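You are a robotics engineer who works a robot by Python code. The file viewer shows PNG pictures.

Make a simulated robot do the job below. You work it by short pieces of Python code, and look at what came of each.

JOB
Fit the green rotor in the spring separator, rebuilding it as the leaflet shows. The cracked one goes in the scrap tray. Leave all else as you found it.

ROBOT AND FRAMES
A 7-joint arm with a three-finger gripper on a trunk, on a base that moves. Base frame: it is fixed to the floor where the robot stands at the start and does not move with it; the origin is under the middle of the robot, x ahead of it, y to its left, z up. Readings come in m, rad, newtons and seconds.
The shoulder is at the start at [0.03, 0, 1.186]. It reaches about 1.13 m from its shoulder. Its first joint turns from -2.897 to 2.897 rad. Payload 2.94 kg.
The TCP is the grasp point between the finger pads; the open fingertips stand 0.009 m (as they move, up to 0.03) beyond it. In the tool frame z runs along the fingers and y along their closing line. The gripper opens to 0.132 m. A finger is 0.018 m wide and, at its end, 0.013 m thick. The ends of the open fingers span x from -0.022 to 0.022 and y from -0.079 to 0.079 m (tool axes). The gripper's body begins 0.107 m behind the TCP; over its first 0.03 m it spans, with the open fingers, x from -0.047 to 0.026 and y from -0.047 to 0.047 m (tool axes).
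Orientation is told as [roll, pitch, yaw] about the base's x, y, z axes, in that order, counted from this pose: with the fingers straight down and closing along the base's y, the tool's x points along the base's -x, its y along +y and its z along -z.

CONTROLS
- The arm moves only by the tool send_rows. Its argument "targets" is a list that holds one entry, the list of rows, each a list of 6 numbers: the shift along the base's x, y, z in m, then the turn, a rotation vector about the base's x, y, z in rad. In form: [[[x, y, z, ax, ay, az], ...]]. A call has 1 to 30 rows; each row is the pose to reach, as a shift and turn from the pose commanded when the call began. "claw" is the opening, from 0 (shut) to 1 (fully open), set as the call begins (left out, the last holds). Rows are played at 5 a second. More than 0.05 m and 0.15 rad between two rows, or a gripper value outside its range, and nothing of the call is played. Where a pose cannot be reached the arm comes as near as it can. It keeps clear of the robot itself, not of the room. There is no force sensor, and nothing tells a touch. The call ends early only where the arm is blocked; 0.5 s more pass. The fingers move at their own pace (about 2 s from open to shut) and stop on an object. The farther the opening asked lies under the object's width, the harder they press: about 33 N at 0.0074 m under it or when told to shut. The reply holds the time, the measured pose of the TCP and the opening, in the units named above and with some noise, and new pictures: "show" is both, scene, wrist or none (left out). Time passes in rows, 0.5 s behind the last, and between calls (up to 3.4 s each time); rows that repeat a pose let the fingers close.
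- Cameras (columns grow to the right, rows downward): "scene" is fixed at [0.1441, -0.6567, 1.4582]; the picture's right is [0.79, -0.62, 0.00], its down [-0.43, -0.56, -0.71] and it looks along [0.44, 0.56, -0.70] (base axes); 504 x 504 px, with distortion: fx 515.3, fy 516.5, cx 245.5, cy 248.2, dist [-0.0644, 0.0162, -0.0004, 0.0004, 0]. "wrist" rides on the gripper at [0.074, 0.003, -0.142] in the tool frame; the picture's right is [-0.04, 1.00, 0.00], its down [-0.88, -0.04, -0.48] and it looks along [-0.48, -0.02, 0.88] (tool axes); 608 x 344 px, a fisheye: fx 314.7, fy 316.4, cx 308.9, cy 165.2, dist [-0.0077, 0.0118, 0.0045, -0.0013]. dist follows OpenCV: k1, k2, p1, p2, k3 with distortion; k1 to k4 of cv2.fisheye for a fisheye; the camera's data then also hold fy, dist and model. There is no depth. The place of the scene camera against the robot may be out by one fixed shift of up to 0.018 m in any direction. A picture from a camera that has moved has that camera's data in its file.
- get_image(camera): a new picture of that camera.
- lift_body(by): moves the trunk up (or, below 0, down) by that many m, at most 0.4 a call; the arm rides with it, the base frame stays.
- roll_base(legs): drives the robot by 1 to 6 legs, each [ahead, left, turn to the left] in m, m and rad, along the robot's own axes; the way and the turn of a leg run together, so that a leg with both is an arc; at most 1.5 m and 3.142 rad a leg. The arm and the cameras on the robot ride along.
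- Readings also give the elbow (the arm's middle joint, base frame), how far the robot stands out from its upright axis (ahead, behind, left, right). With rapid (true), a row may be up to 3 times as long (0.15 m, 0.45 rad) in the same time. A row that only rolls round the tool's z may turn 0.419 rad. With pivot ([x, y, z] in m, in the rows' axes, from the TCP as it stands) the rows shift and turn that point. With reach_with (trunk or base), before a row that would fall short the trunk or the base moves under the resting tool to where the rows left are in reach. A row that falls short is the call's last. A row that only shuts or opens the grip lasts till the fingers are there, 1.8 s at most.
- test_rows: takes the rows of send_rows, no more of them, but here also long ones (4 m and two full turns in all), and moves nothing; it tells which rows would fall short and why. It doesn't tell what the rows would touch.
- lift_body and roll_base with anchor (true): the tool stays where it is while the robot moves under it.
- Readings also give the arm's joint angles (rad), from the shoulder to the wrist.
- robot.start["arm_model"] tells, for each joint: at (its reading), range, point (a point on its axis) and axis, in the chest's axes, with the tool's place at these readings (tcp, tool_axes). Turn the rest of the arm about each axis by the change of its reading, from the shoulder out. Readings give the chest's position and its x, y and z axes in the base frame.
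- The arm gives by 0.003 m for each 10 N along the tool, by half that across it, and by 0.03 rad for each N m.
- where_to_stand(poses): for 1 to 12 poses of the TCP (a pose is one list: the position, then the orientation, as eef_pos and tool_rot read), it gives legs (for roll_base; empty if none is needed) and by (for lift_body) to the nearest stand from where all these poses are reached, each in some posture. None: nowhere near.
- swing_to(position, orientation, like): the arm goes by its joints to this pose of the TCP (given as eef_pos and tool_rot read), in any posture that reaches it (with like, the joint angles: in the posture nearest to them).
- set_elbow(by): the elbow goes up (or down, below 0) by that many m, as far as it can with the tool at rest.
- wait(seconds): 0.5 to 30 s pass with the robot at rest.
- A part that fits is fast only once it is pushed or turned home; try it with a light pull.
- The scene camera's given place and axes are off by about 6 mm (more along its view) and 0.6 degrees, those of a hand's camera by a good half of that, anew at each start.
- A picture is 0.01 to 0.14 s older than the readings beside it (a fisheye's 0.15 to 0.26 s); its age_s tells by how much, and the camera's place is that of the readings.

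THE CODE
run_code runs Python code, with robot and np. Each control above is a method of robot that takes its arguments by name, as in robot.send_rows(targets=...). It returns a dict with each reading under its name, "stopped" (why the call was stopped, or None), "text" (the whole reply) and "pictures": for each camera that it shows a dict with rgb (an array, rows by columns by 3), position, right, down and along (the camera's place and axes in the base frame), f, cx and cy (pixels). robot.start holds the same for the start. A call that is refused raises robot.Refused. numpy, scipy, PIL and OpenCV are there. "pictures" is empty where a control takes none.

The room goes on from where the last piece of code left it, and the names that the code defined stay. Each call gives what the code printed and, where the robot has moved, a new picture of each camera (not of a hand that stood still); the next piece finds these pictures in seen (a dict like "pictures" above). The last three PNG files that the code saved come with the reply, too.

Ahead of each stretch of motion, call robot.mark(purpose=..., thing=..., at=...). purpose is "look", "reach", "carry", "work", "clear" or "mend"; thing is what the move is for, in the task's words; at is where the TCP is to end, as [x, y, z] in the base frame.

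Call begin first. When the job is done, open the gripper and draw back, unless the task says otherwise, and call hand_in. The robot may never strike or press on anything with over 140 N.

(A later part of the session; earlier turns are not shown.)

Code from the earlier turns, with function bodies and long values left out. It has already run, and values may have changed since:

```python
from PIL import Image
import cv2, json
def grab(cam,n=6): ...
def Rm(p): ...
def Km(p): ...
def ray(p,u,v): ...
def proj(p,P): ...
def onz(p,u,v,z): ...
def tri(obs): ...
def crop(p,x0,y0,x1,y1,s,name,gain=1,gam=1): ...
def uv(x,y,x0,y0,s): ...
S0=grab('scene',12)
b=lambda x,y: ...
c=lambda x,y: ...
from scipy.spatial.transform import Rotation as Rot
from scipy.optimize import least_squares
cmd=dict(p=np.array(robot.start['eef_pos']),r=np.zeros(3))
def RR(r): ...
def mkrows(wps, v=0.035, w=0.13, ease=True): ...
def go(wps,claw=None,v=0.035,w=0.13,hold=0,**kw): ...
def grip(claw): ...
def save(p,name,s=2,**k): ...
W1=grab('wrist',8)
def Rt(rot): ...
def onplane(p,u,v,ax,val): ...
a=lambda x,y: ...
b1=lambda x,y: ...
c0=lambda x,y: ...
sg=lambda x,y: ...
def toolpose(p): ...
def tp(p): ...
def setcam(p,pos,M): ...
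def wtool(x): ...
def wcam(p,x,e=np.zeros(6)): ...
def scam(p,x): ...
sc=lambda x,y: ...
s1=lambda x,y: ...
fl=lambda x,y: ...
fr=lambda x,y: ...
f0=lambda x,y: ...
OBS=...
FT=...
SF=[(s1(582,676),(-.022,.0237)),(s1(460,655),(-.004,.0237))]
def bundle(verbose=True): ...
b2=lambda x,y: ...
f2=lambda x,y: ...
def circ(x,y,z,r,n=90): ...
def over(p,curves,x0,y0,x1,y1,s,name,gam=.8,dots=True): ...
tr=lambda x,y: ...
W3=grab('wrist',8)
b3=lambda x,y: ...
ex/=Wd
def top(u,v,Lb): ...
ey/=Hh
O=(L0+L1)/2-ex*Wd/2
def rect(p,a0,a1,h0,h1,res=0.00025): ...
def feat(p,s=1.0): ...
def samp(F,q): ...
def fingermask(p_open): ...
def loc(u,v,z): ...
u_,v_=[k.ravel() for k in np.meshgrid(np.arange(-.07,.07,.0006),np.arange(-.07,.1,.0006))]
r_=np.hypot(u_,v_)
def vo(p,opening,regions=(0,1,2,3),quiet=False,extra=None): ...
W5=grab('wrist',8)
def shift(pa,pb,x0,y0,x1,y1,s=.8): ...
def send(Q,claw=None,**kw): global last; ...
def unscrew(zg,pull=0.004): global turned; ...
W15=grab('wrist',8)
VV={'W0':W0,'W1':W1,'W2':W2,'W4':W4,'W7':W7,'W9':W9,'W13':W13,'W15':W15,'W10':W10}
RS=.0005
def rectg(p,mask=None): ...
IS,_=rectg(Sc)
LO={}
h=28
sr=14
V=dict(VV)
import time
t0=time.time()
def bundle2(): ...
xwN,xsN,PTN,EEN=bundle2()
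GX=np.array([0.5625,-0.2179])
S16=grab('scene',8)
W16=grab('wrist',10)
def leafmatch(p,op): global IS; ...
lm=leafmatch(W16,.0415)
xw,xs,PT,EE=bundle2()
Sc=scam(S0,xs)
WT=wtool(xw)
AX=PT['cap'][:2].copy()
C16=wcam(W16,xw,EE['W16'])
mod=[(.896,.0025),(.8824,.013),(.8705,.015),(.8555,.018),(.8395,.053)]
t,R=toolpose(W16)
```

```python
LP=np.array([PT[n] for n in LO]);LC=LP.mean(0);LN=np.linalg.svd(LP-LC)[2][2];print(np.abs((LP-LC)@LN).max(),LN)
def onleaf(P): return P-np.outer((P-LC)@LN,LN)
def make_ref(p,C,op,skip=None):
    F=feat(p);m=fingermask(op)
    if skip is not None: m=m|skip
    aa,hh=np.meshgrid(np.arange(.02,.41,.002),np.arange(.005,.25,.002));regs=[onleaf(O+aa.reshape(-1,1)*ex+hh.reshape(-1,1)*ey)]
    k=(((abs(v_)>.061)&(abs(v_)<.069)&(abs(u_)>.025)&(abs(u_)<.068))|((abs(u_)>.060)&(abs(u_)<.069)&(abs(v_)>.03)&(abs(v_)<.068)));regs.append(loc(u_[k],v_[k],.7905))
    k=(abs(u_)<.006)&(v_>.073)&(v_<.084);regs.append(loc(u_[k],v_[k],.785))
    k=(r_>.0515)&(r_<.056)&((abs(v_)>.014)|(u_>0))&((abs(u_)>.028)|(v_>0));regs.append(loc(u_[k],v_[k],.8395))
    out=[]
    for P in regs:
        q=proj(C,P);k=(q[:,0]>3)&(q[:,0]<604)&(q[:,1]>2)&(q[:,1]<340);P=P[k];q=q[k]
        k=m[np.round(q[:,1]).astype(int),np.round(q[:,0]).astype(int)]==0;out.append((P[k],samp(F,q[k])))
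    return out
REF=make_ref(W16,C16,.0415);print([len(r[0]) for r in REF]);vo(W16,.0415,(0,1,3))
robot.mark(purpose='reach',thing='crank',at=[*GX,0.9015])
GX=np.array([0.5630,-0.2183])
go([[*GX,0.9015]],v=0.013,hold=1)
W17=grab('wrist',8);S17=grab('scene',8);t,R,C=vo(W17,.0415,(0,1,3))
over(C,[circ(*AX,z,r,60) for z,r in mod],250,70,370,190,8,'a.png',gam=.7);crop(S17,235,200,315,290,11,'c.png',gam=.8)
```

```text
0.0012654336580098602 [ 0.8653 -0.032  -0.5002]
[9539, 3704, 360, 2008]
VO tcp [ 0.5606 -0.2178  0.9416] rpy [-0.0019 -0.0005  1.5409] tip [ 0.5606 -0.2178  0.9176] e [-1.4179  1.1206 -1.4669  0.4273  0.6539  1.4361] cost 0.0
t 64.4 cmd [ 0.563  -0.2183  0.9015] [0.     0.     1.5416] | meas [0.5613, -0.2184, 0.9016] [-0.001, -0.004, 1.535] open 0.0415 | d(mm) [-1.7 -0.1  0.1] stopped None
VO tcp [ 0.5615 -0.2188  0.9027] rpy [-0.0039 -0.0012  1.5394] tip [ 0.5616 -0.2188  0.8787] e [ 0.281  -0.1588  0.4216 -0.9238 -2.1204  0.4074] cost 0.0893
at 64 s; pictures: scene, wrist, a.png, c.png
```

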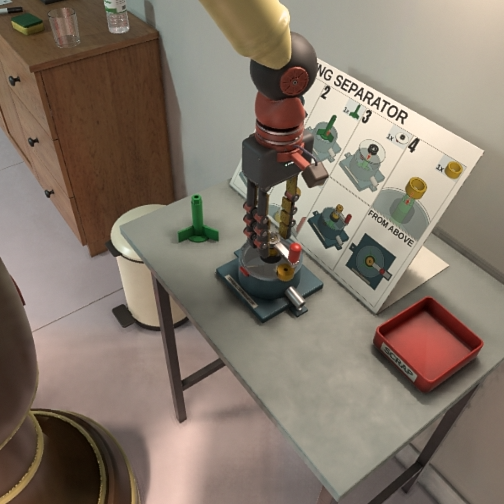

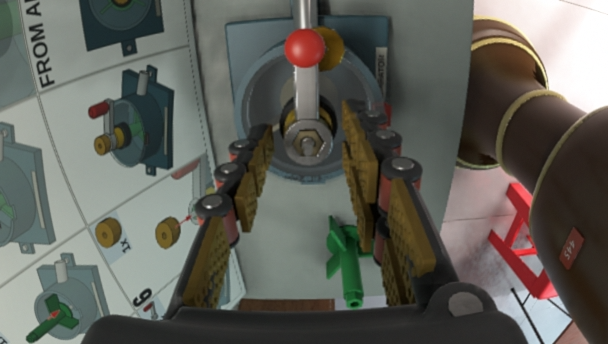

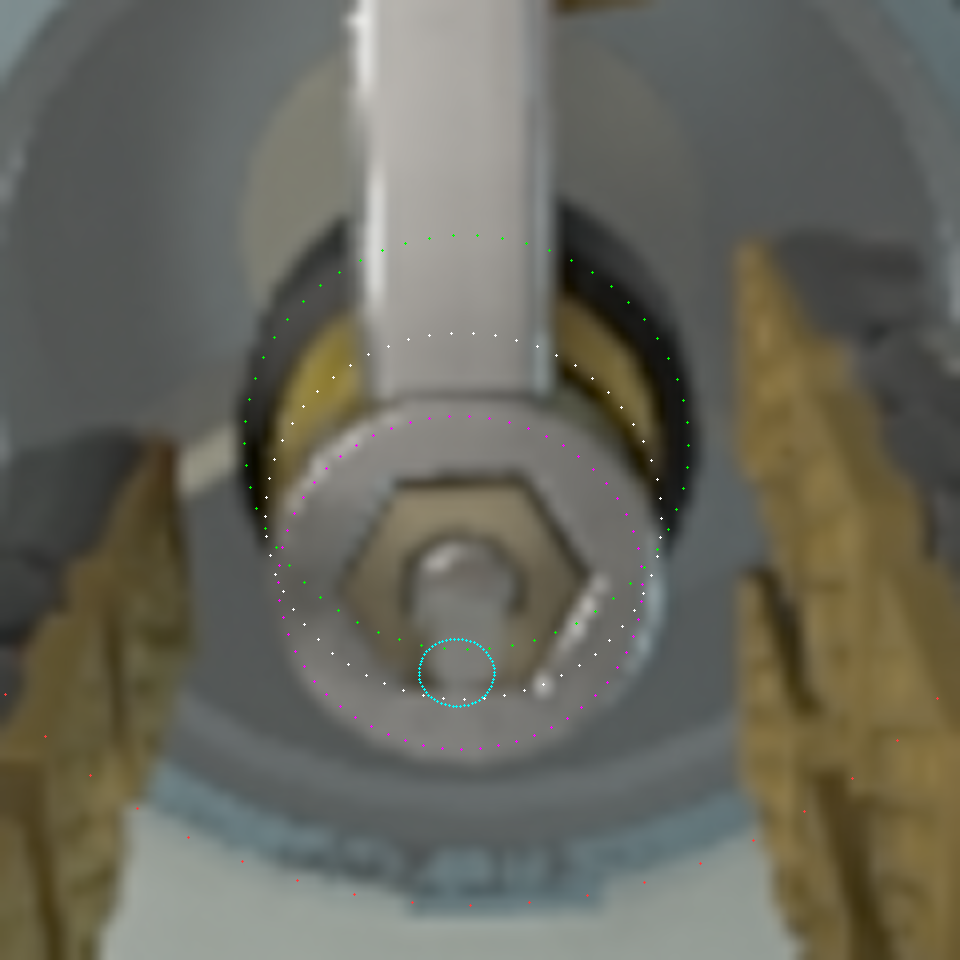

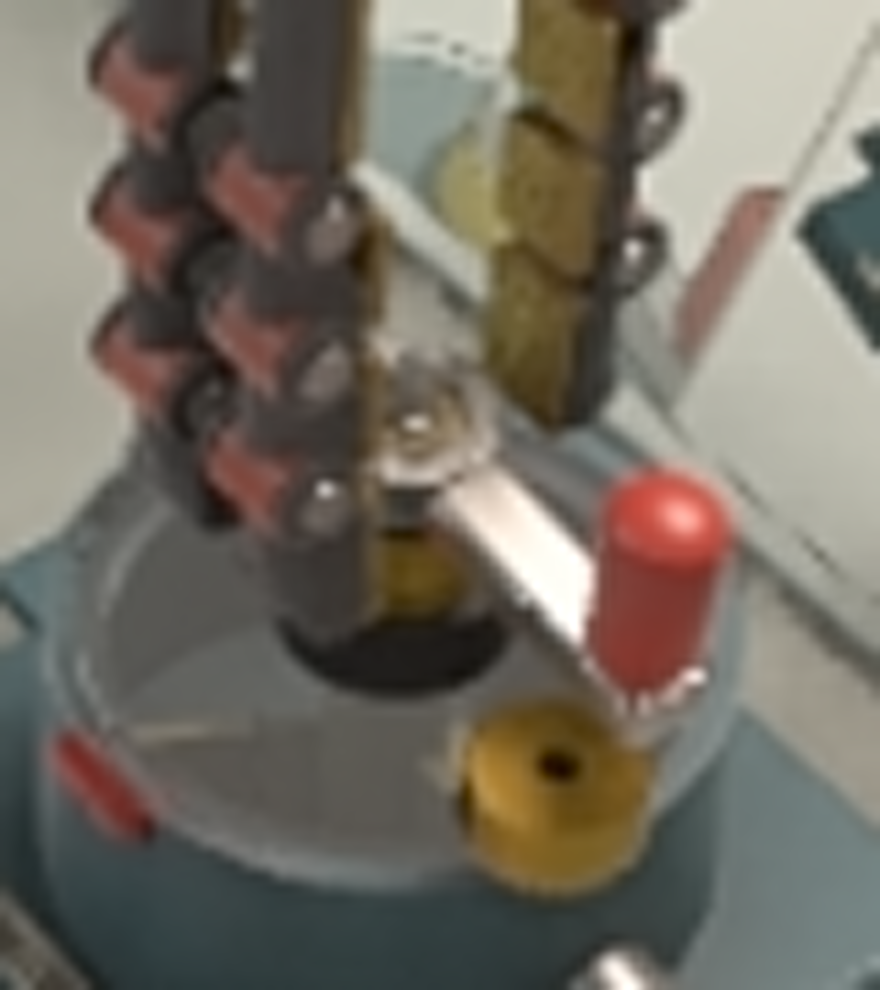

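```python
grip(0.165)
W18=grab('wrist',8);vo(W18,.027,(0,1,3))
robot.mark(purpose='carry',thing='crank',at=[*GX,0.937])
go([[*GX,0.915],[*GX,0.937]],v=[0.004,0.009],hold=1)
W19=grab('wrist',8);S19=grab('scene',8);vo(W19,.027,(0,1,3))
Image.fromarray(np.hstack([over(p,[],260,20,360,185,6,None,gam=.7) for p in(W18,W19)])).save('a.png');crop(S19,235,190,320,290,10,'c.png',gam=.8)
```

```text
t 65.7 cmd [ 0.563  -0.2183  0.9015] [0.     0.     1.5416] | meas [0.5619, -0.2193, 0.9018] [-0.004, -0.003, 1.539] open 0.0262 | d(mm) [-1.1 -1.   0.3] stopped None
VO tcp [ 0.5618 -0.2185  0.9031] rpy [-0.0047 -0.0018  1.539 ] tip [ 0.5619 -0.2185  0.8791] e [-0.3108 -0.2003  0.4589 -1.3556  0.3907  0.4602] cost 0.0872
t 67.6 cmd [ 0.563  -0.2183  0.937 ] [0.     0.     1.5416] | meas [0.5613, -0.2193, 0.9377] [-0.002, -0.003, 1.539] open 0.0262 | d(mm) [-1.7 -1.   0.7] stopped None
VO tcp [ 0.5609 -0.219   0.9385] rpy [-0.0047 -0.0023  1.5399] tip [ 0.561  -0.219   0.9145] e [-0.0072 -0.3832  1.1767 -2.7284 -3.6909  0.8873] cost 0.0375
at 68 s; pictures: scene, wrist, a.png, c.png
```

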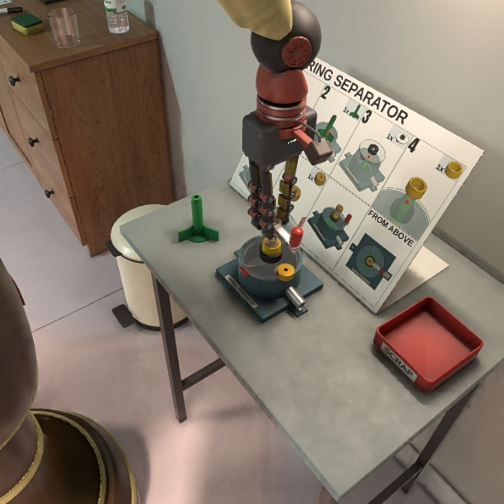

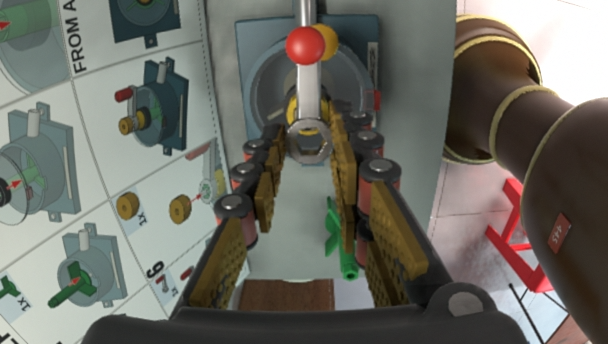

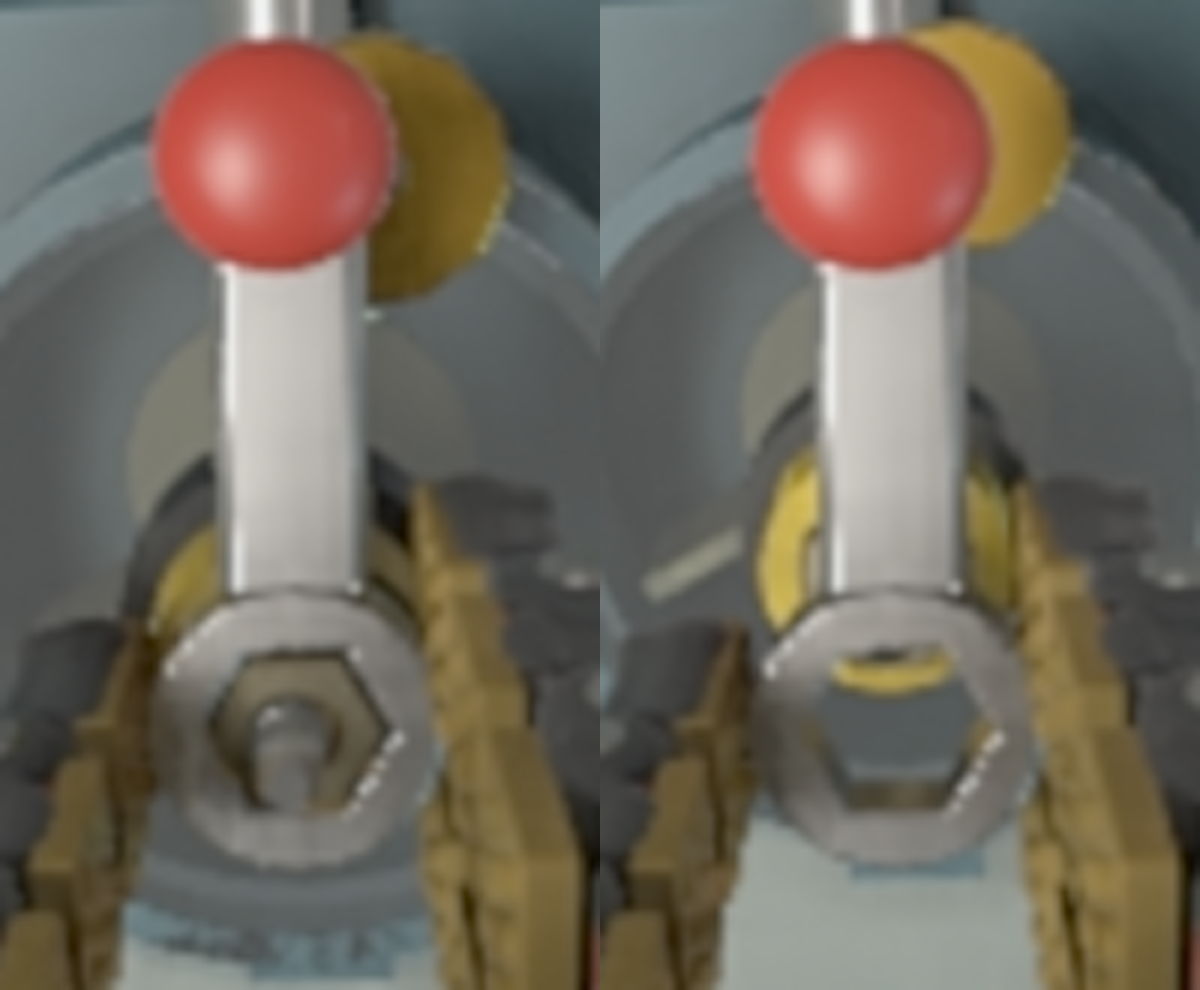

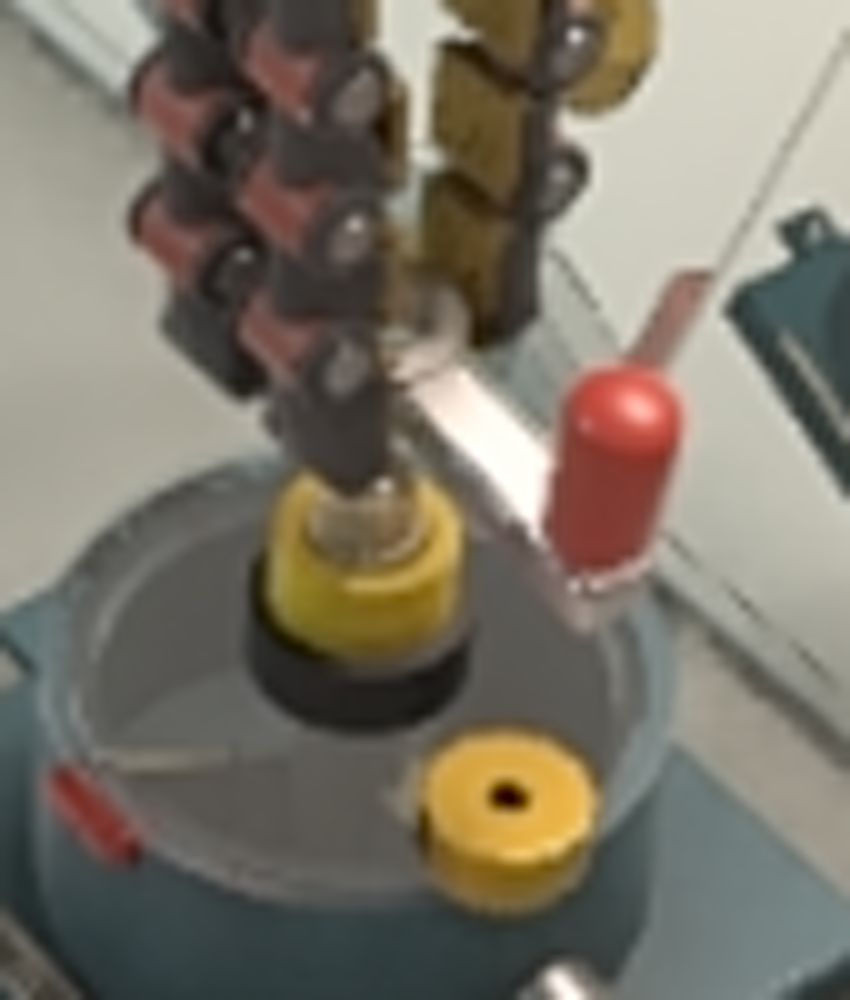

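```python
PCR=np.array([0.46,-0.42])
robot.mark(purpose='carry',thing='crank',at=[*PCR,0.809])
go([[0.555,-0.228,0.945],[0.50,-0.33,0.925],[0.463,-0.412,0.85],[*PCR,0.825],[*PCR,0.809]],v=[0.015,0.035,0.035,0.02,0.006],hold=1)
W20=grab('wrist',8);S20=grab('scene',8);print(tp(W20))
Image.fromarray(np.hstack([over(p,[],260,20,360,185,6,None,gam=.7) for p in(W19,W20)])).save('a.png')
q=proj(Sc,[*PCR,.79])[0].astype(int);print(q)
over(S20,[circ(*PCR,.7785,.014,30)],q[0]-35,q[1]-40,q[0]+55,q[1]+50,10,'b.png')
```

```text
t 70.5 cmd [ 0.46  -0.42   0.809] [0.     0.     1.5416] | meas [0.4585, -0.4208, 0.8104] [0.003, 0.002, 1.537] open 0.0262 | d(mm) [-1.5 -0.8  1.4] stopped None
(array([ 0.4576, -0.4213,  0.8101]), array([0.0018, 0.0001, 1.5418]))
[304 391]
at 70 s; pictures: scene, wrist, a.png, b.png
```

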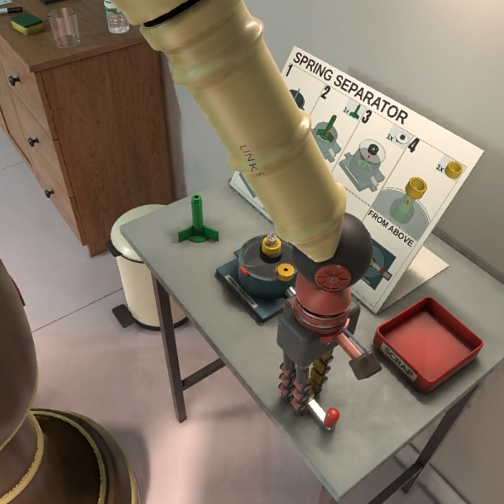

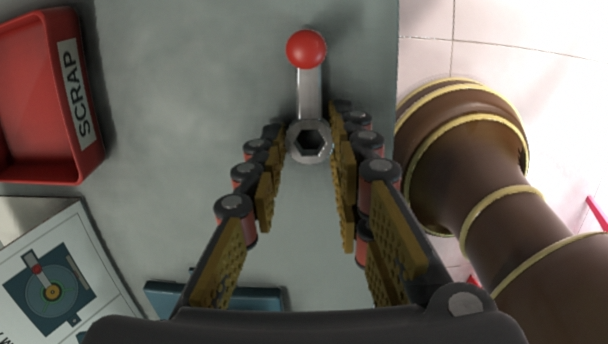

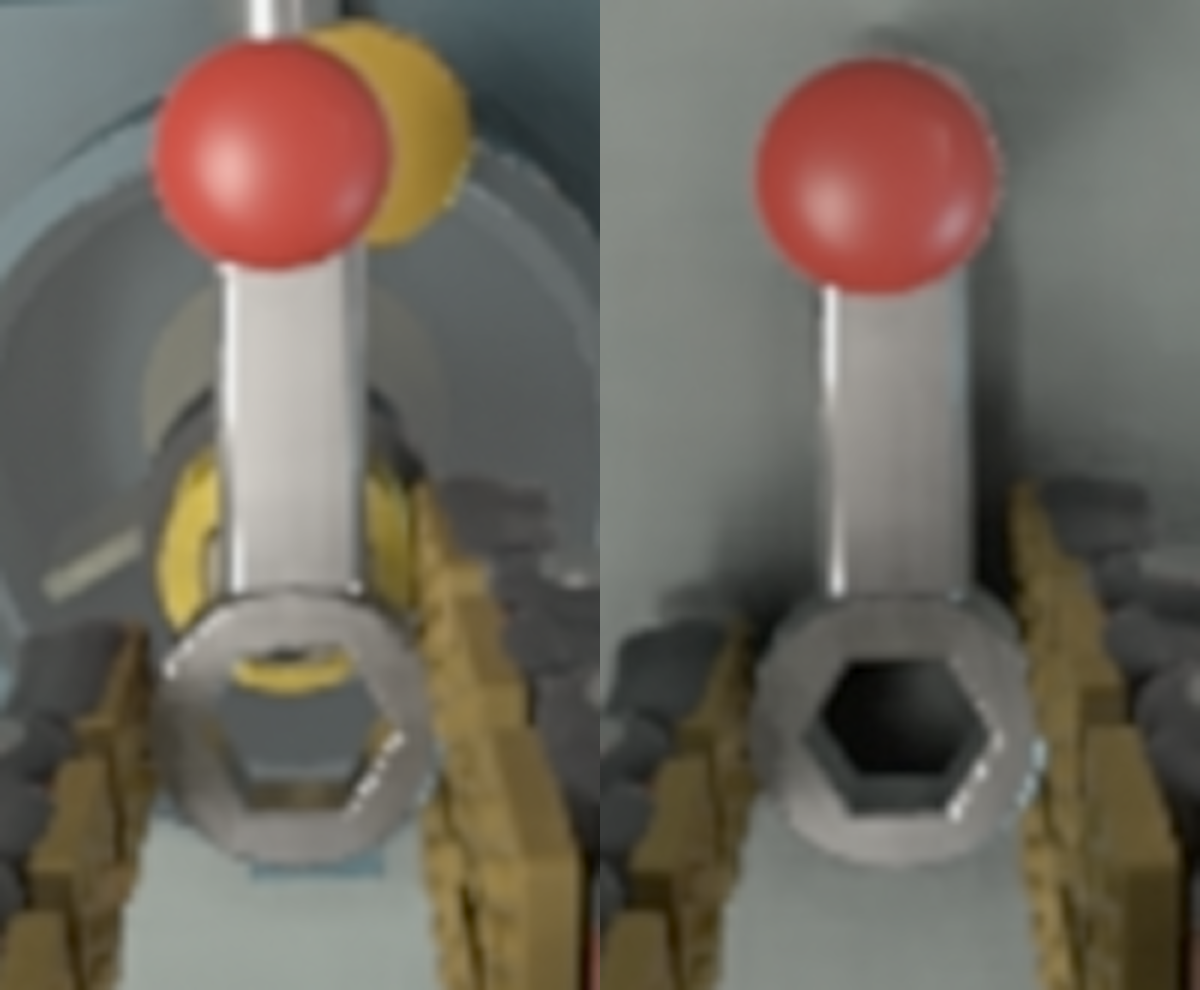

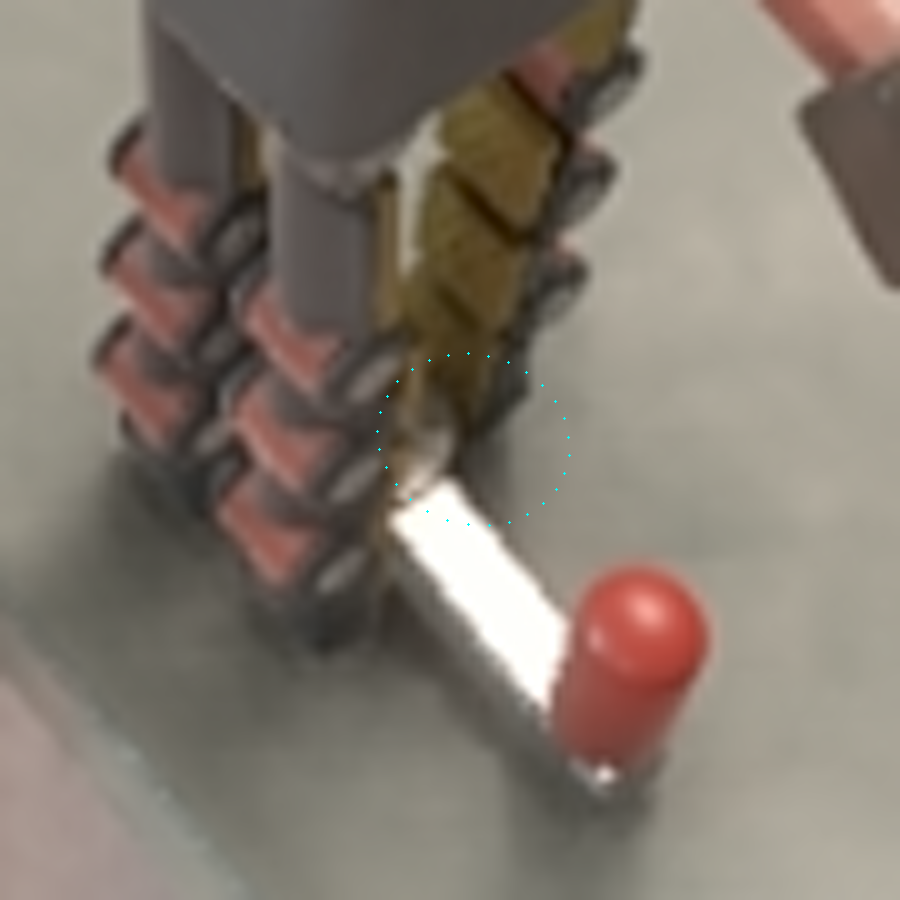

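```python
X,rr=tri([(Sc,*uv(508,795,235,190,10)),(wcam(W15,xw,EE['W15']),*uv(455,570,100,235,11))]);print(X,rr)
robot.mark(purpose='clear',thing='crank',at=[*PCR,0.86])
grip(0.32)
W21=grab('wrist',4)
robot.mark(purpose='mend',thing='cap',at=[X[0]+.001,X[1],0.873])
go([[*PCR,0.835],[0.47,-0.39,0.885],[0.53,-0.29,0.925],[X[0]+.001,X[1],0.91]],v=[0.015,0.03,0.035,0.02],hold=1)
W22=grab('wrist',8);S22=grab('scene',8);t,R,C=vo(W22,.0415,(0,1,3))
over(C,[circ(X[0],X[1],X[2],.0135,40)]+[circ(*AX,z,r,60) for z,r in mod],250,70,370,240,6,'a.png',gam=.7)
crop(S22,270,360,350,440,10,'c.png',gam=.8)
```

```text
[ 0.5506 -0.2672  0.8566] [array([-0.,  0.]), array([-0.1, -0. ])]
t 71.4 cmd [ 0.46  -0.42   0.809] [0.     0.     1.5416] | meas [0.4586, -0.4211, 0.8105] [0.003, 0.002, 1.537] open 0.042 | d(mm) [-1.4 -1.1  1.5] stopped None
t 73.8 cmd [ 0.5516 -0.2672  0.91  ] [0.     0.     1.5416] | meas [0.5498, -0.2692, 0.9114] [0.005, 0.002, 1.537] open 0.042 | d(mm) [-1.8 -2.   1.4] stopped None
VO tcp [ 0.5489 -0.2675  0.9111] rpy [-0.0006  0.0046  1.532 ] tip [ 0.5489 -0.2676  0.8871] e [-0.7425  0.3705 -0.3956 -3.2318 -5.1928 -8.4831] cost 0.067
at 74 s; pictures: scene, wrist, a.png, c.png
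```

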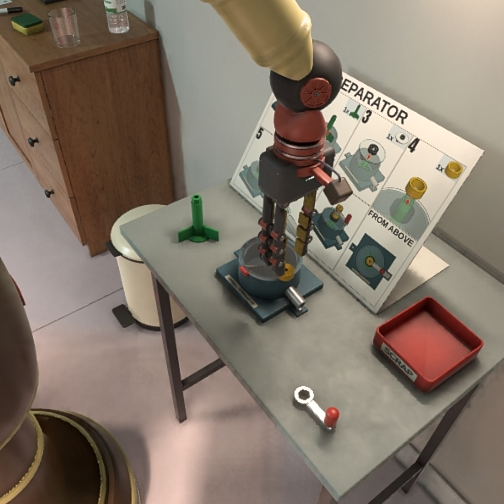

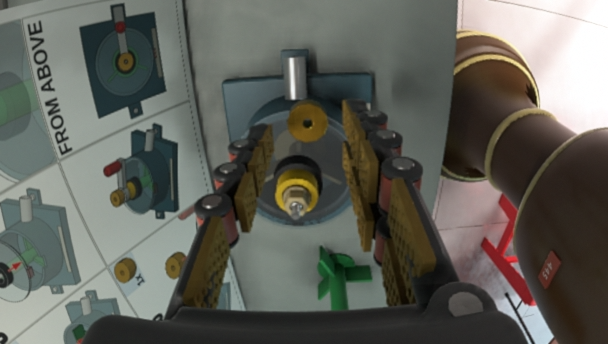

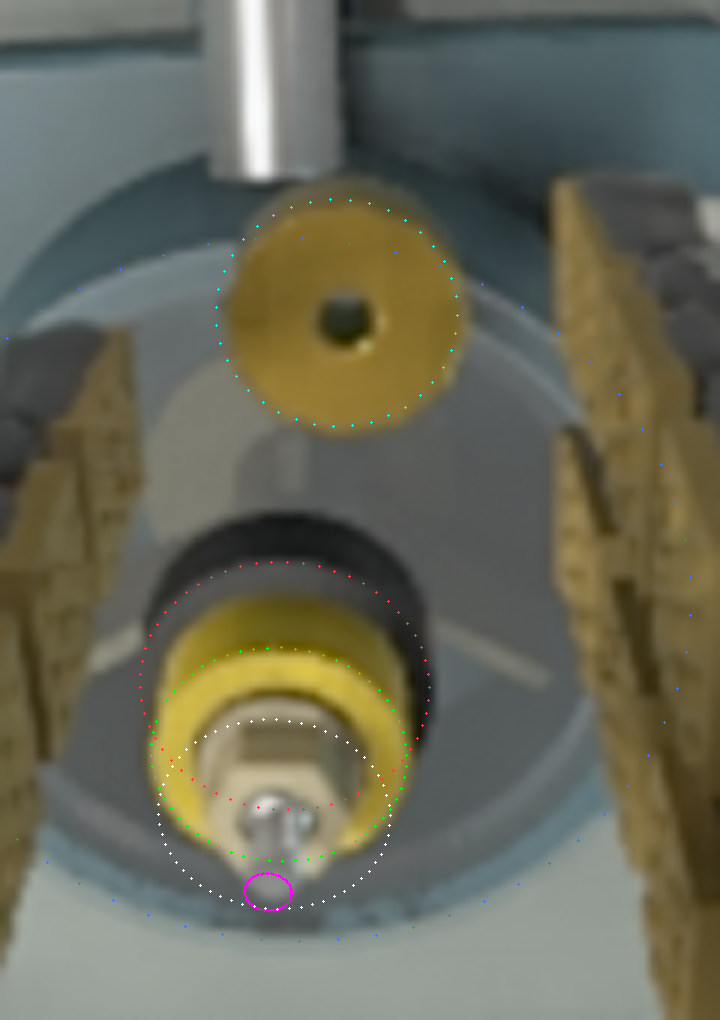

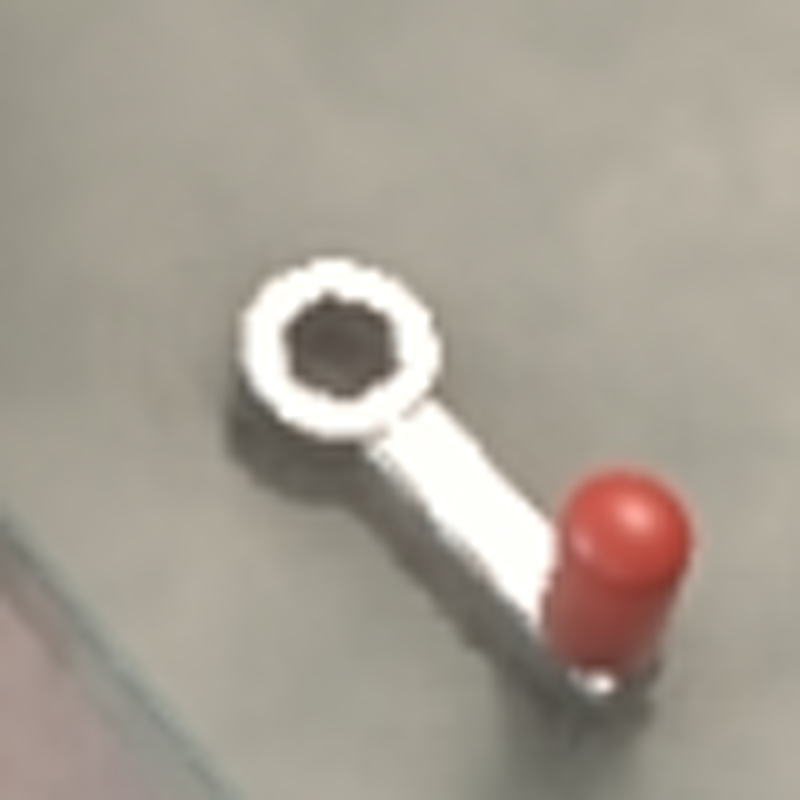

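```python
Pc=onz(C,*uv(345,320,250,70,6),.8566);print(Pc,onplane(WT,*uv(345,320,250,70,6),2,.9113-.8566))
d=Pc[:2]-t[:2];g=cmd['p'][:2]+d;print(g)
robot.mark(purpose='mend',thing='cap',at=[*g,0.8725])
go([[*g,0.8725]],v=0.012)
grip(0.16)
W23=grab('wrist',8)
go([[*g,0.892]],v=0.008,hold=1)
W24=grab('wrist',8);S24=grab('scene',6)
Image.fromarray(np.hstack([over(p,[],270,100,350,185,6,None,gam=.7) for p in(W5,W23,W24)])).save('a.png');crop(S24,235,200,325,300,9,'c.png',gam=.8)
```

```text
[ 0.5496 -0.2666  0.8566] [-0.0013 -0.0007  0.0547]
[ 0.5523 -0.2663]
t 75.1 cmd [ 0.5523 -0.2663  0.8725] [0.     0.     1.5416] | meas [0.5494, -0.2671, 0.8743] [0.003, 0.002, 1.537] open 0.042 | d(mm) [-2.9 -0.8  1.8] stopped None
t 76.7 cmd [ 0.5523 -0.2663  0.8725] [0.     0.     1.5416] | meas [0.5497, -0.2676, 0.8744] [0.004, -0.002, 1.539] open 0.0266 | d(mm) [-2.6 -1.3  1.9] stopped None
t 78.0 cmd [ 0.5523 -0.2663  0.892 ] [0.     0.     1.5416] | meas [0.55, -0.2664, 0.8926] [0.004, -0.002, 1.539] open 0.0266 | d(mm) [-2.3 -0.1  0.6] stopped None
at 78 s; pictures: scene, wrist, a.png, c.png
```

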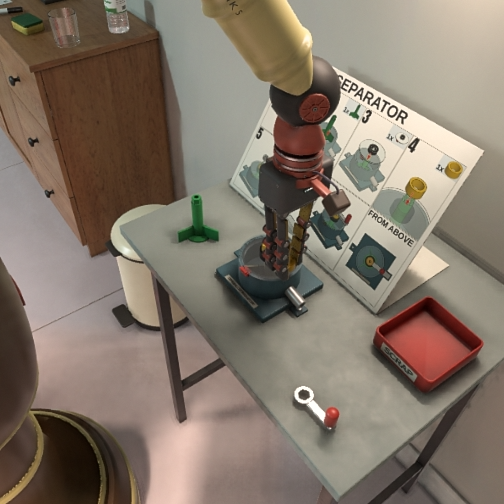

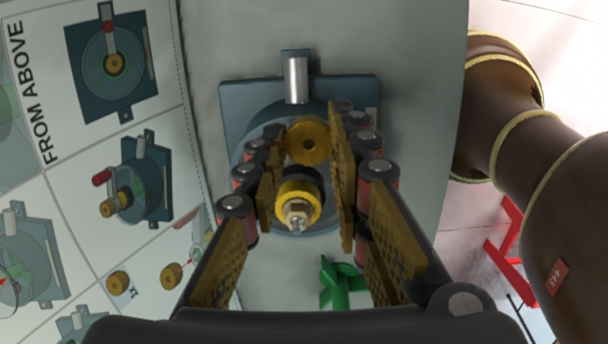

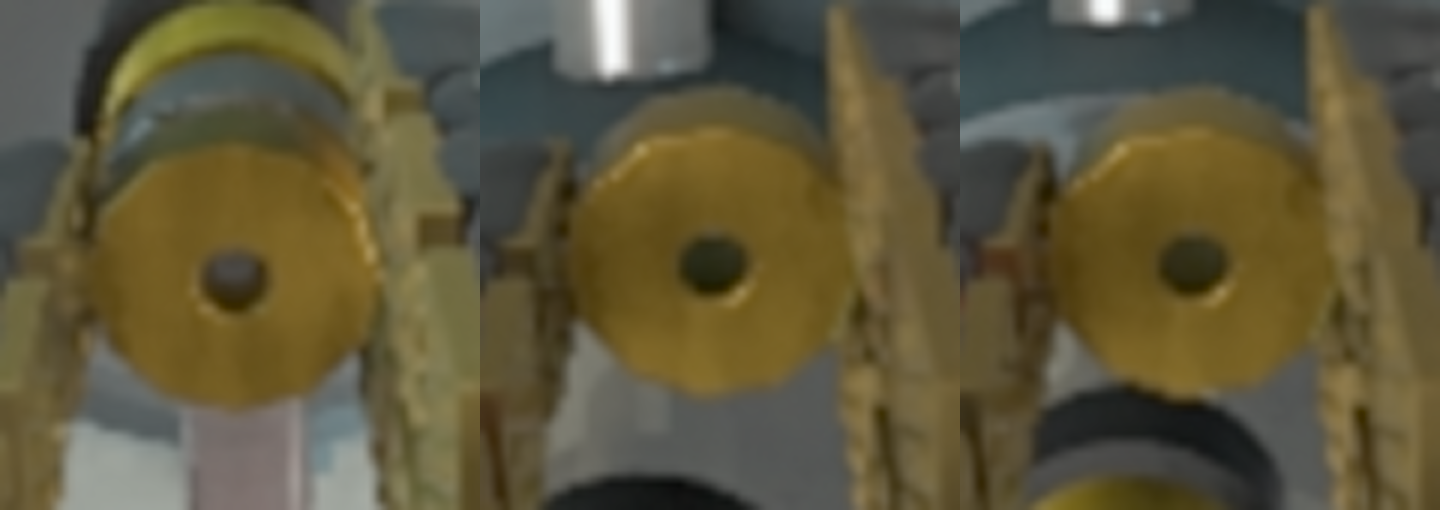

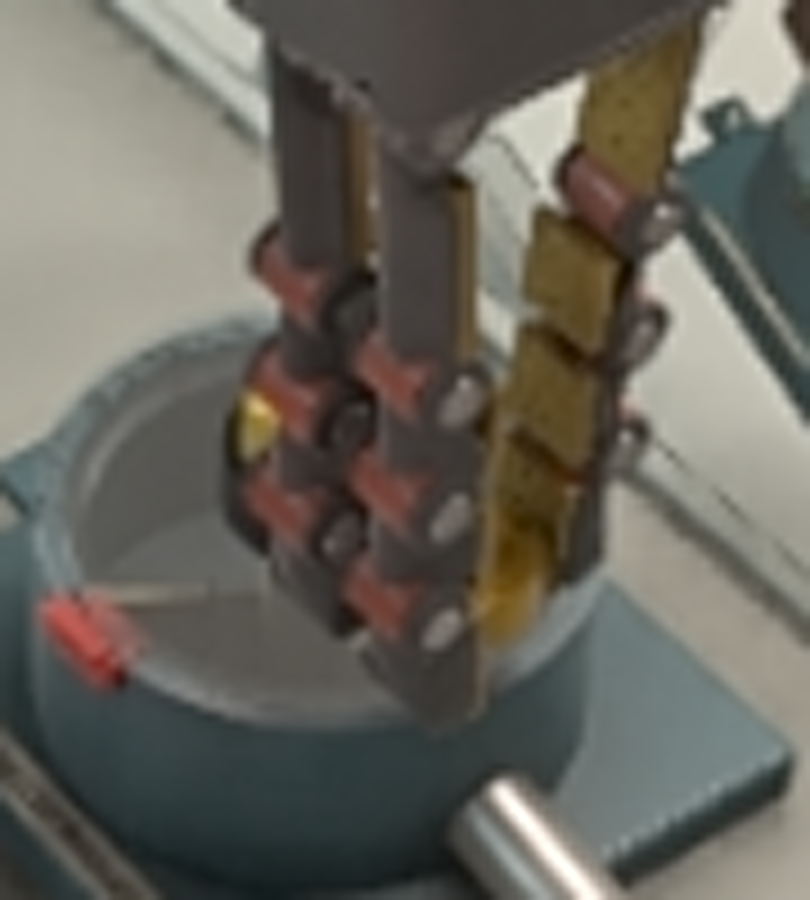

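```python
PCAP=np.array([0.46,-0.367])
robot.mark(purpose='carry',thing='cap',at=[*PCAP,0.809])
go([[0.525,-0.297,0.892],[0.466,-0.361,0.845],[*PCAP,0.824],[*PCAP,0.809]],v=[0.025,0.03,0.02,0.006],hold=1)
W25=grab('wrist',6);print(tp(W25),shift(W24,W25,290,125,328,163))
if last['opening']>0.02:
    robot.mark(purpose='clear',thing='cap',at=[*PCAP,0.84])
    grip(0.34);W26=grab('wrist',6)
    Image.fromarray(np.hstack([over(p,[],260,100,360,185,5,None,gam=.7) for p in(W24,W25,W26)])).save('a.png')
```

```text
t 80.4 cmd [ 0.46  -0.367  0.809] [0.     0.     1.5416] | meas [0.4574, -0.3688, 0.81] [0.002, -0.001, 1.539] open 0.0266 | d(mm) [-2.6 -1.8  1. ] stopped None
(array([ 0.4583, -0.3672,  0.8114]), array([ 0.0024, -0.0001,  1.5414])) [-0.0021 -0.    ]
t 81.3 cmd [ 0.46  -0.367  0.809] [0.     0.     1.5416] | meas [0.4574, -0.3674, 0.8101] [0.003, -0.001, 1.539] open 0.0453 | d(mm) [-2.6 -0.4  1.1] stopped None
at 81 s; pictures: scene, wrist, a.png
```

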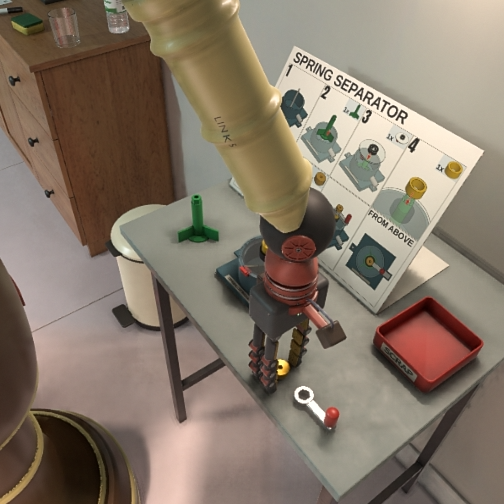

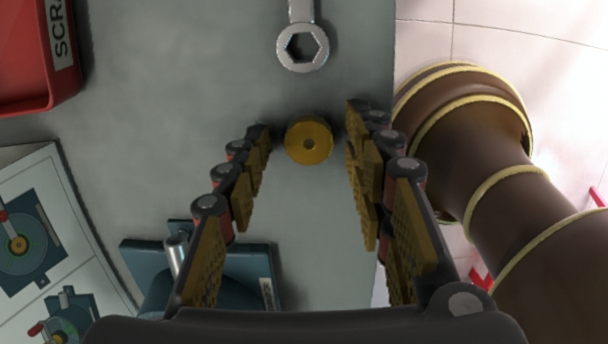

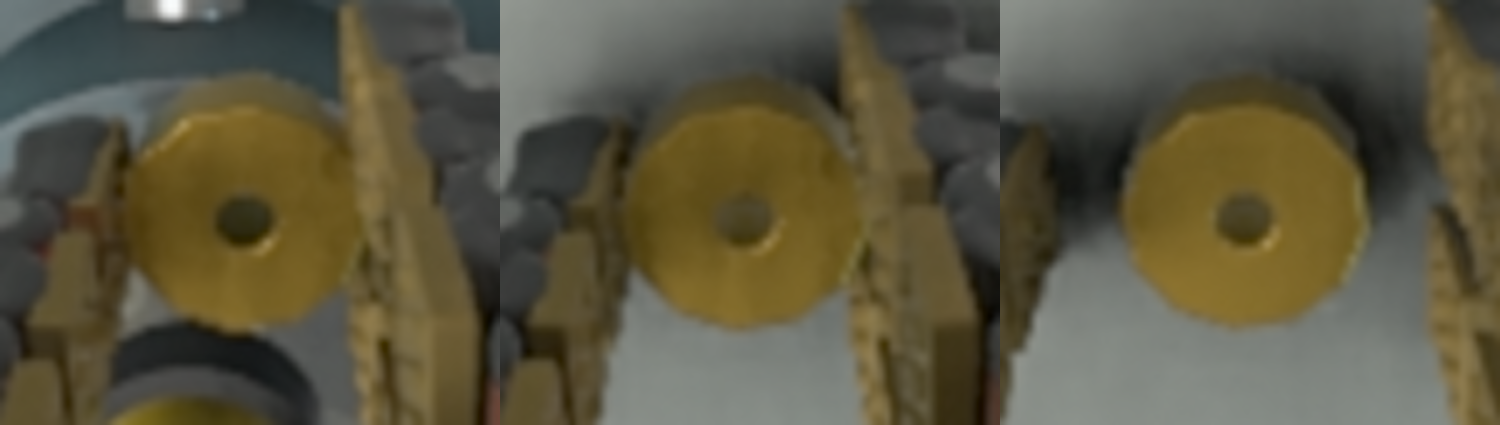

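```python
GX=np.array([0.5633,-0.2182])
robot.mark(purpose='reach',thing='yellow sleeve',at=[*GX,0.8865])
go([[*PCAP,0.835],[0.475,-0.345,0.885],[0.535,-0.255,0.945],[0.561,-0.221,0.942],[*GX,0.92],[*GX,0.8865]],v=[0.015,0.03,0.035,0.025,0.015,0.012],hold=1)
W27=grab('wrist',8);S27=grab('scene',6);t,R,C=vo(W27,.0453,(0,1,3))
over(C,[circ(*AX,z,r,60) for z,r in mod],250,80,370,200,8,'a.png',gam=.7);crop(S27,235,200,315,290,10,'c.png',gam=.8)
```

```text
t 84.9 cmd [ 0.5633 -0.2182  0.8865] [0.     0.     1.5416] | meas [0.5626, -0.2192, 0.8877] [0.003, -0.001, 1.539] open 0.0453 | d(mm) [-0.7 -1.   1.2] stopped None
VO tcp [ 0.5619 -0.2185  0.8874] rpy [-0.0007 -0.0008  1.5411] tip [ 0.5619 -0.2185  0.8634] e [ 0.1481  0.6527 -0.347   0.4275 -4.3187 -0.3737] cost 0.1069
at 85 s; pictures: scene, wrist, a.png, c.png
```

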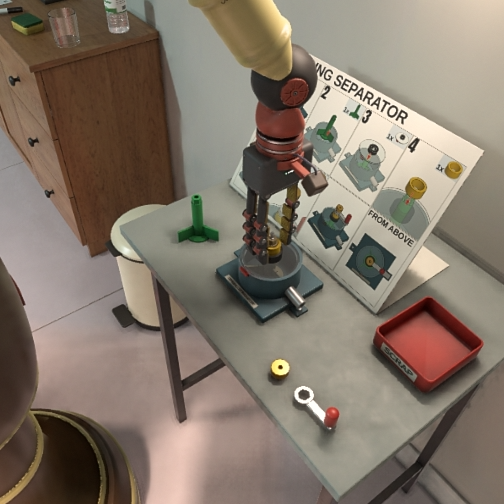

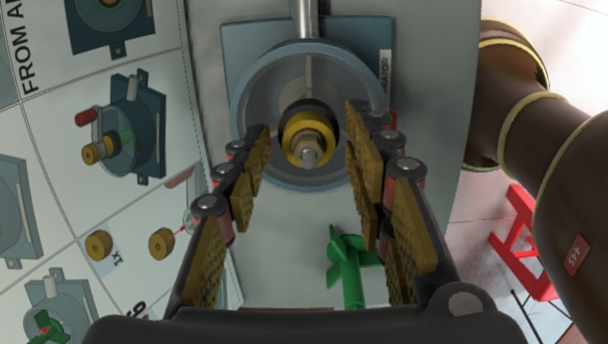

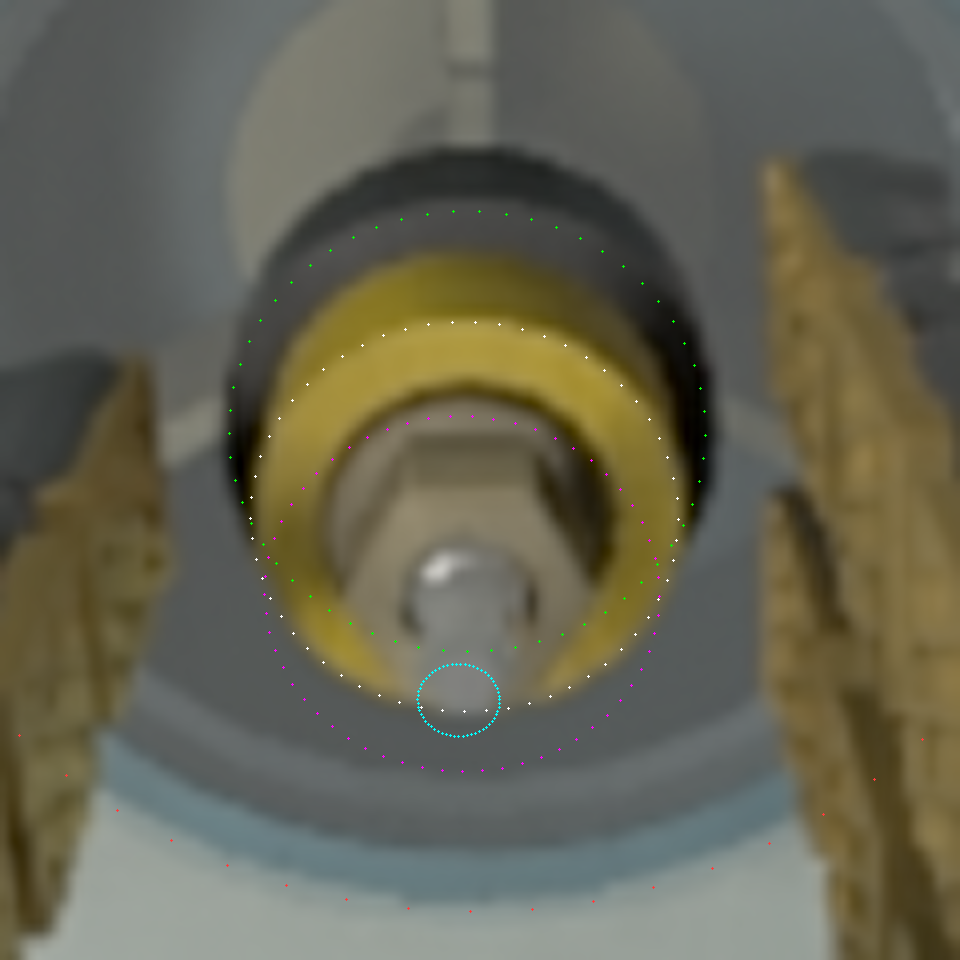

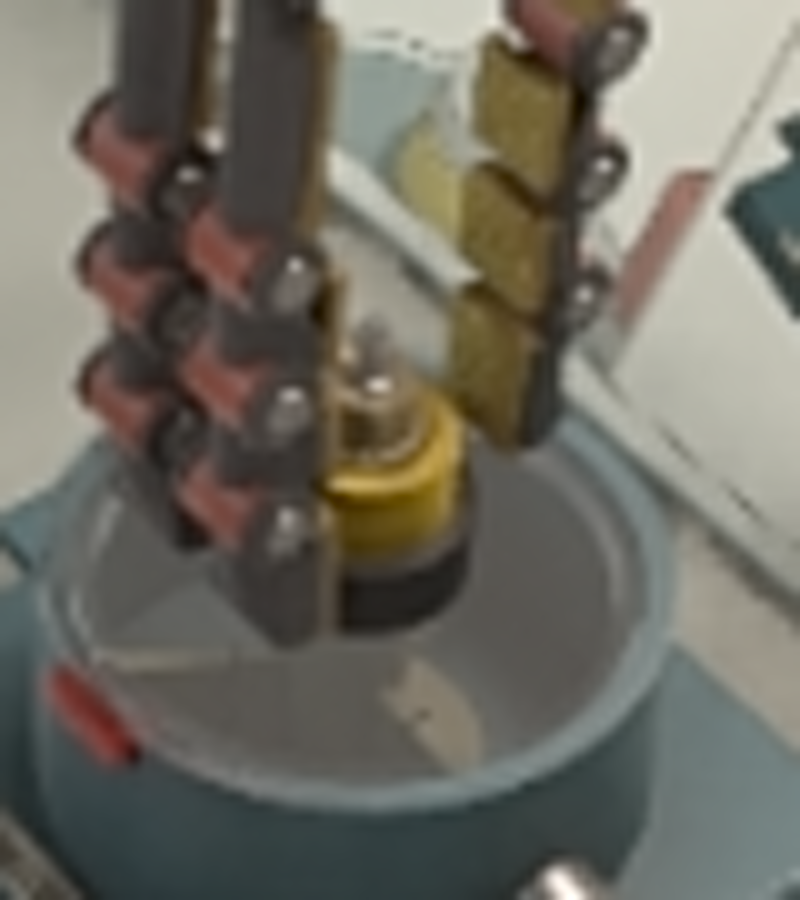

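```python
grip(0.18)
W28=grab('wrist',8);vo(W28,.029,(0,1,3))
PSL=np.array([0.46,-0.315])
robot.mark(purpose='carry',thing='yellow sleeve',at=[*PSL,0.8095])
go([[*GX,0.903],[*GX,0.938]],v=[0.006,0.012])
W29=grab('wrist',6)
print(shift(W28,W29,283,140,296,165),shift(W28,W29,322,140,335,165))
Image.fromarray(np.hstack([over(p,[],260,85,360,195,6,None,gam=.7) for p in(W28,W29)])).save('a.png')
```

```text
t 86.2 cmd [ 0.5633 -0.2182  0.8865] [0.     0.     1.5416] | meas [0.5627, -0.2182, 0.8887] [0.004, -0.001, 1.538] open 0.0288 | d(mm) [-0.6  0.   2.2] stopped None
VO tcp [ 0.5615 -0.2183  0.8881] rpy [-0.0013 -0.0017  1.5407] tip [ 0.5615 -0.2183  0.8641] e [ 0.1431  0.6663 -0.2107 -0.2407 -6.4644 -0.6458] cost 0.1113
t 88.0 cmd [ 0.5633 -0.2182  0.938 ] [0.     0.     1.5416] | meas [0.5616, -0.2198, 0.9396] [0.004, -0.001, 1.538] open 0.0288 | d(mm) [-1.7 -1.6  1.6] stopped None
[-0.0608 -0.9792] [0.0153 0.1149]
at 88 s; pictures: scene, wrist, a.png
```

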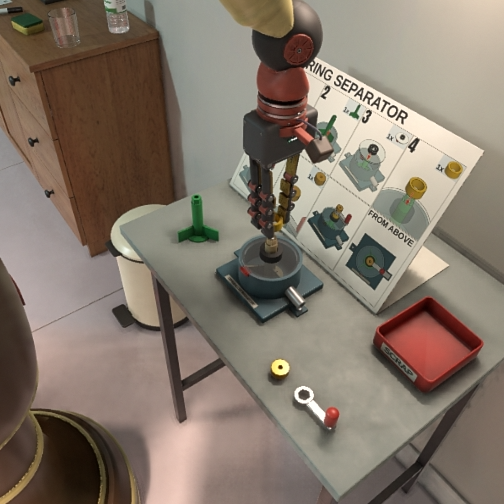

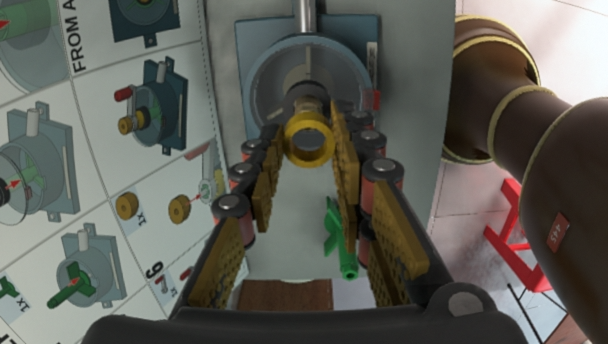

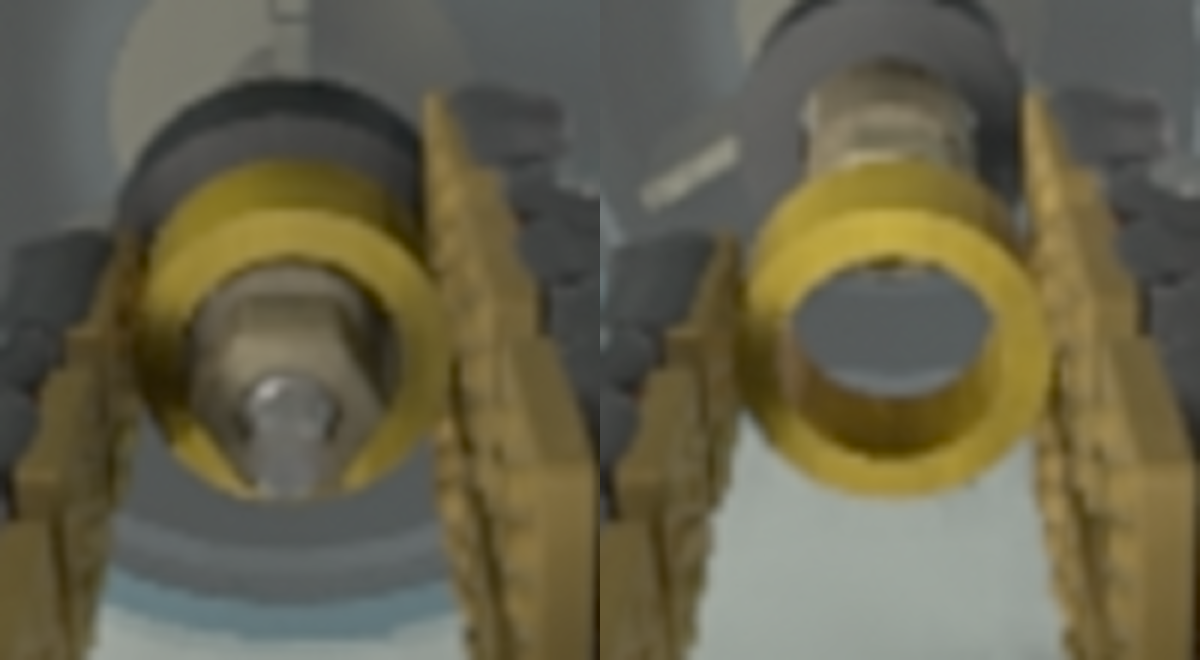

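```python
go([[0.55,-0.231,0.944],[0.50,-0.28,0.915],[0.464,-0.311,0.855],[*PSL,0.826],[*PSL,0.8095]],v=[0.018,0.035,0.035,0.02,0.006],hold=1)
W30=grab('wrist',6);print(tp(W30))
assert last['opening']>0.025
robot.mark(purpose='clear',thing='yellow sleeve',at=[*PSL,0.84])
grip(0.39);W31=grab('wrist',6)
robot.mark(purpose='reach',thing='lid',at=[*GX,0.8725])
go([[*PSL,0.838],[0.47,-0.305,0.89],[0.53,-0.25,0.945],[0.561,-0.221,0.942],[*GX,0.915],[*GX,0.8725]],v=[0.015,0.03,0.035,0.025,0.018,0.013],hold=1)
W32=grab('wrist',8);S32=grab('scene',6);t,R,C=vo(W32,.0515,(0,1,3))
Image.fromarray(np.hstack([over(p,[],260,100,360,185,5,None,gam=.7) for p in(W29,W30,W31)])).save('b.png')
over(C,[circ(*AX,z,r,60) for z,r in mod],210,30,410,220,5,'a.png',gam=.7);crop(S32,235,200,315,290,10,'c.png',gam=.8)
```

```text
t 90.5 cmd [ 0.46   -0.315   0.8095] [0.     0.     1.5416] | meas [0.4574, -0.3158, 0.8105] [0.0, 0.001, 1.541] open 0.0288 | d(mm) [-2.6 -0.8  1. ] stopped None
(array([ 0.458 , -0.3159,  0.8108]), array([ 0.0004, -0.0003,  1.5413]))
t 91.5 cmd [ 0.46   -0.315   0.8095] [0.     0.     1.5416] | meas [0.4576, -0.3161, 0.8108] [0.002, -0.001, 1.541] open 0.0507 | d(mm) [-2.4 -1.1  1.3] stopped None
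t 94.7 cmd [ 0.5633 -0.2182  0.8725] [0.     0.     1.5416] | meas [0.5611, -0.2186, 0.8741] [0.0, -0.001, 1.541] open 0.0512 | d(mm) [-2.2 -0.4  1.6] stopped None
VO tcp [ 0.5623 -0.2189  0.8739] rpy [-0.0023 -0.0021  1.5425] tip [ 0.5624 -0.2189  0.8499] e [-0.6221 -0.4572  0.1335  1.7568 -3.4588 -0.9806] cost 0.1093
at 95 s; pictures: scene, wrist, b.png, a.png, c.png
```

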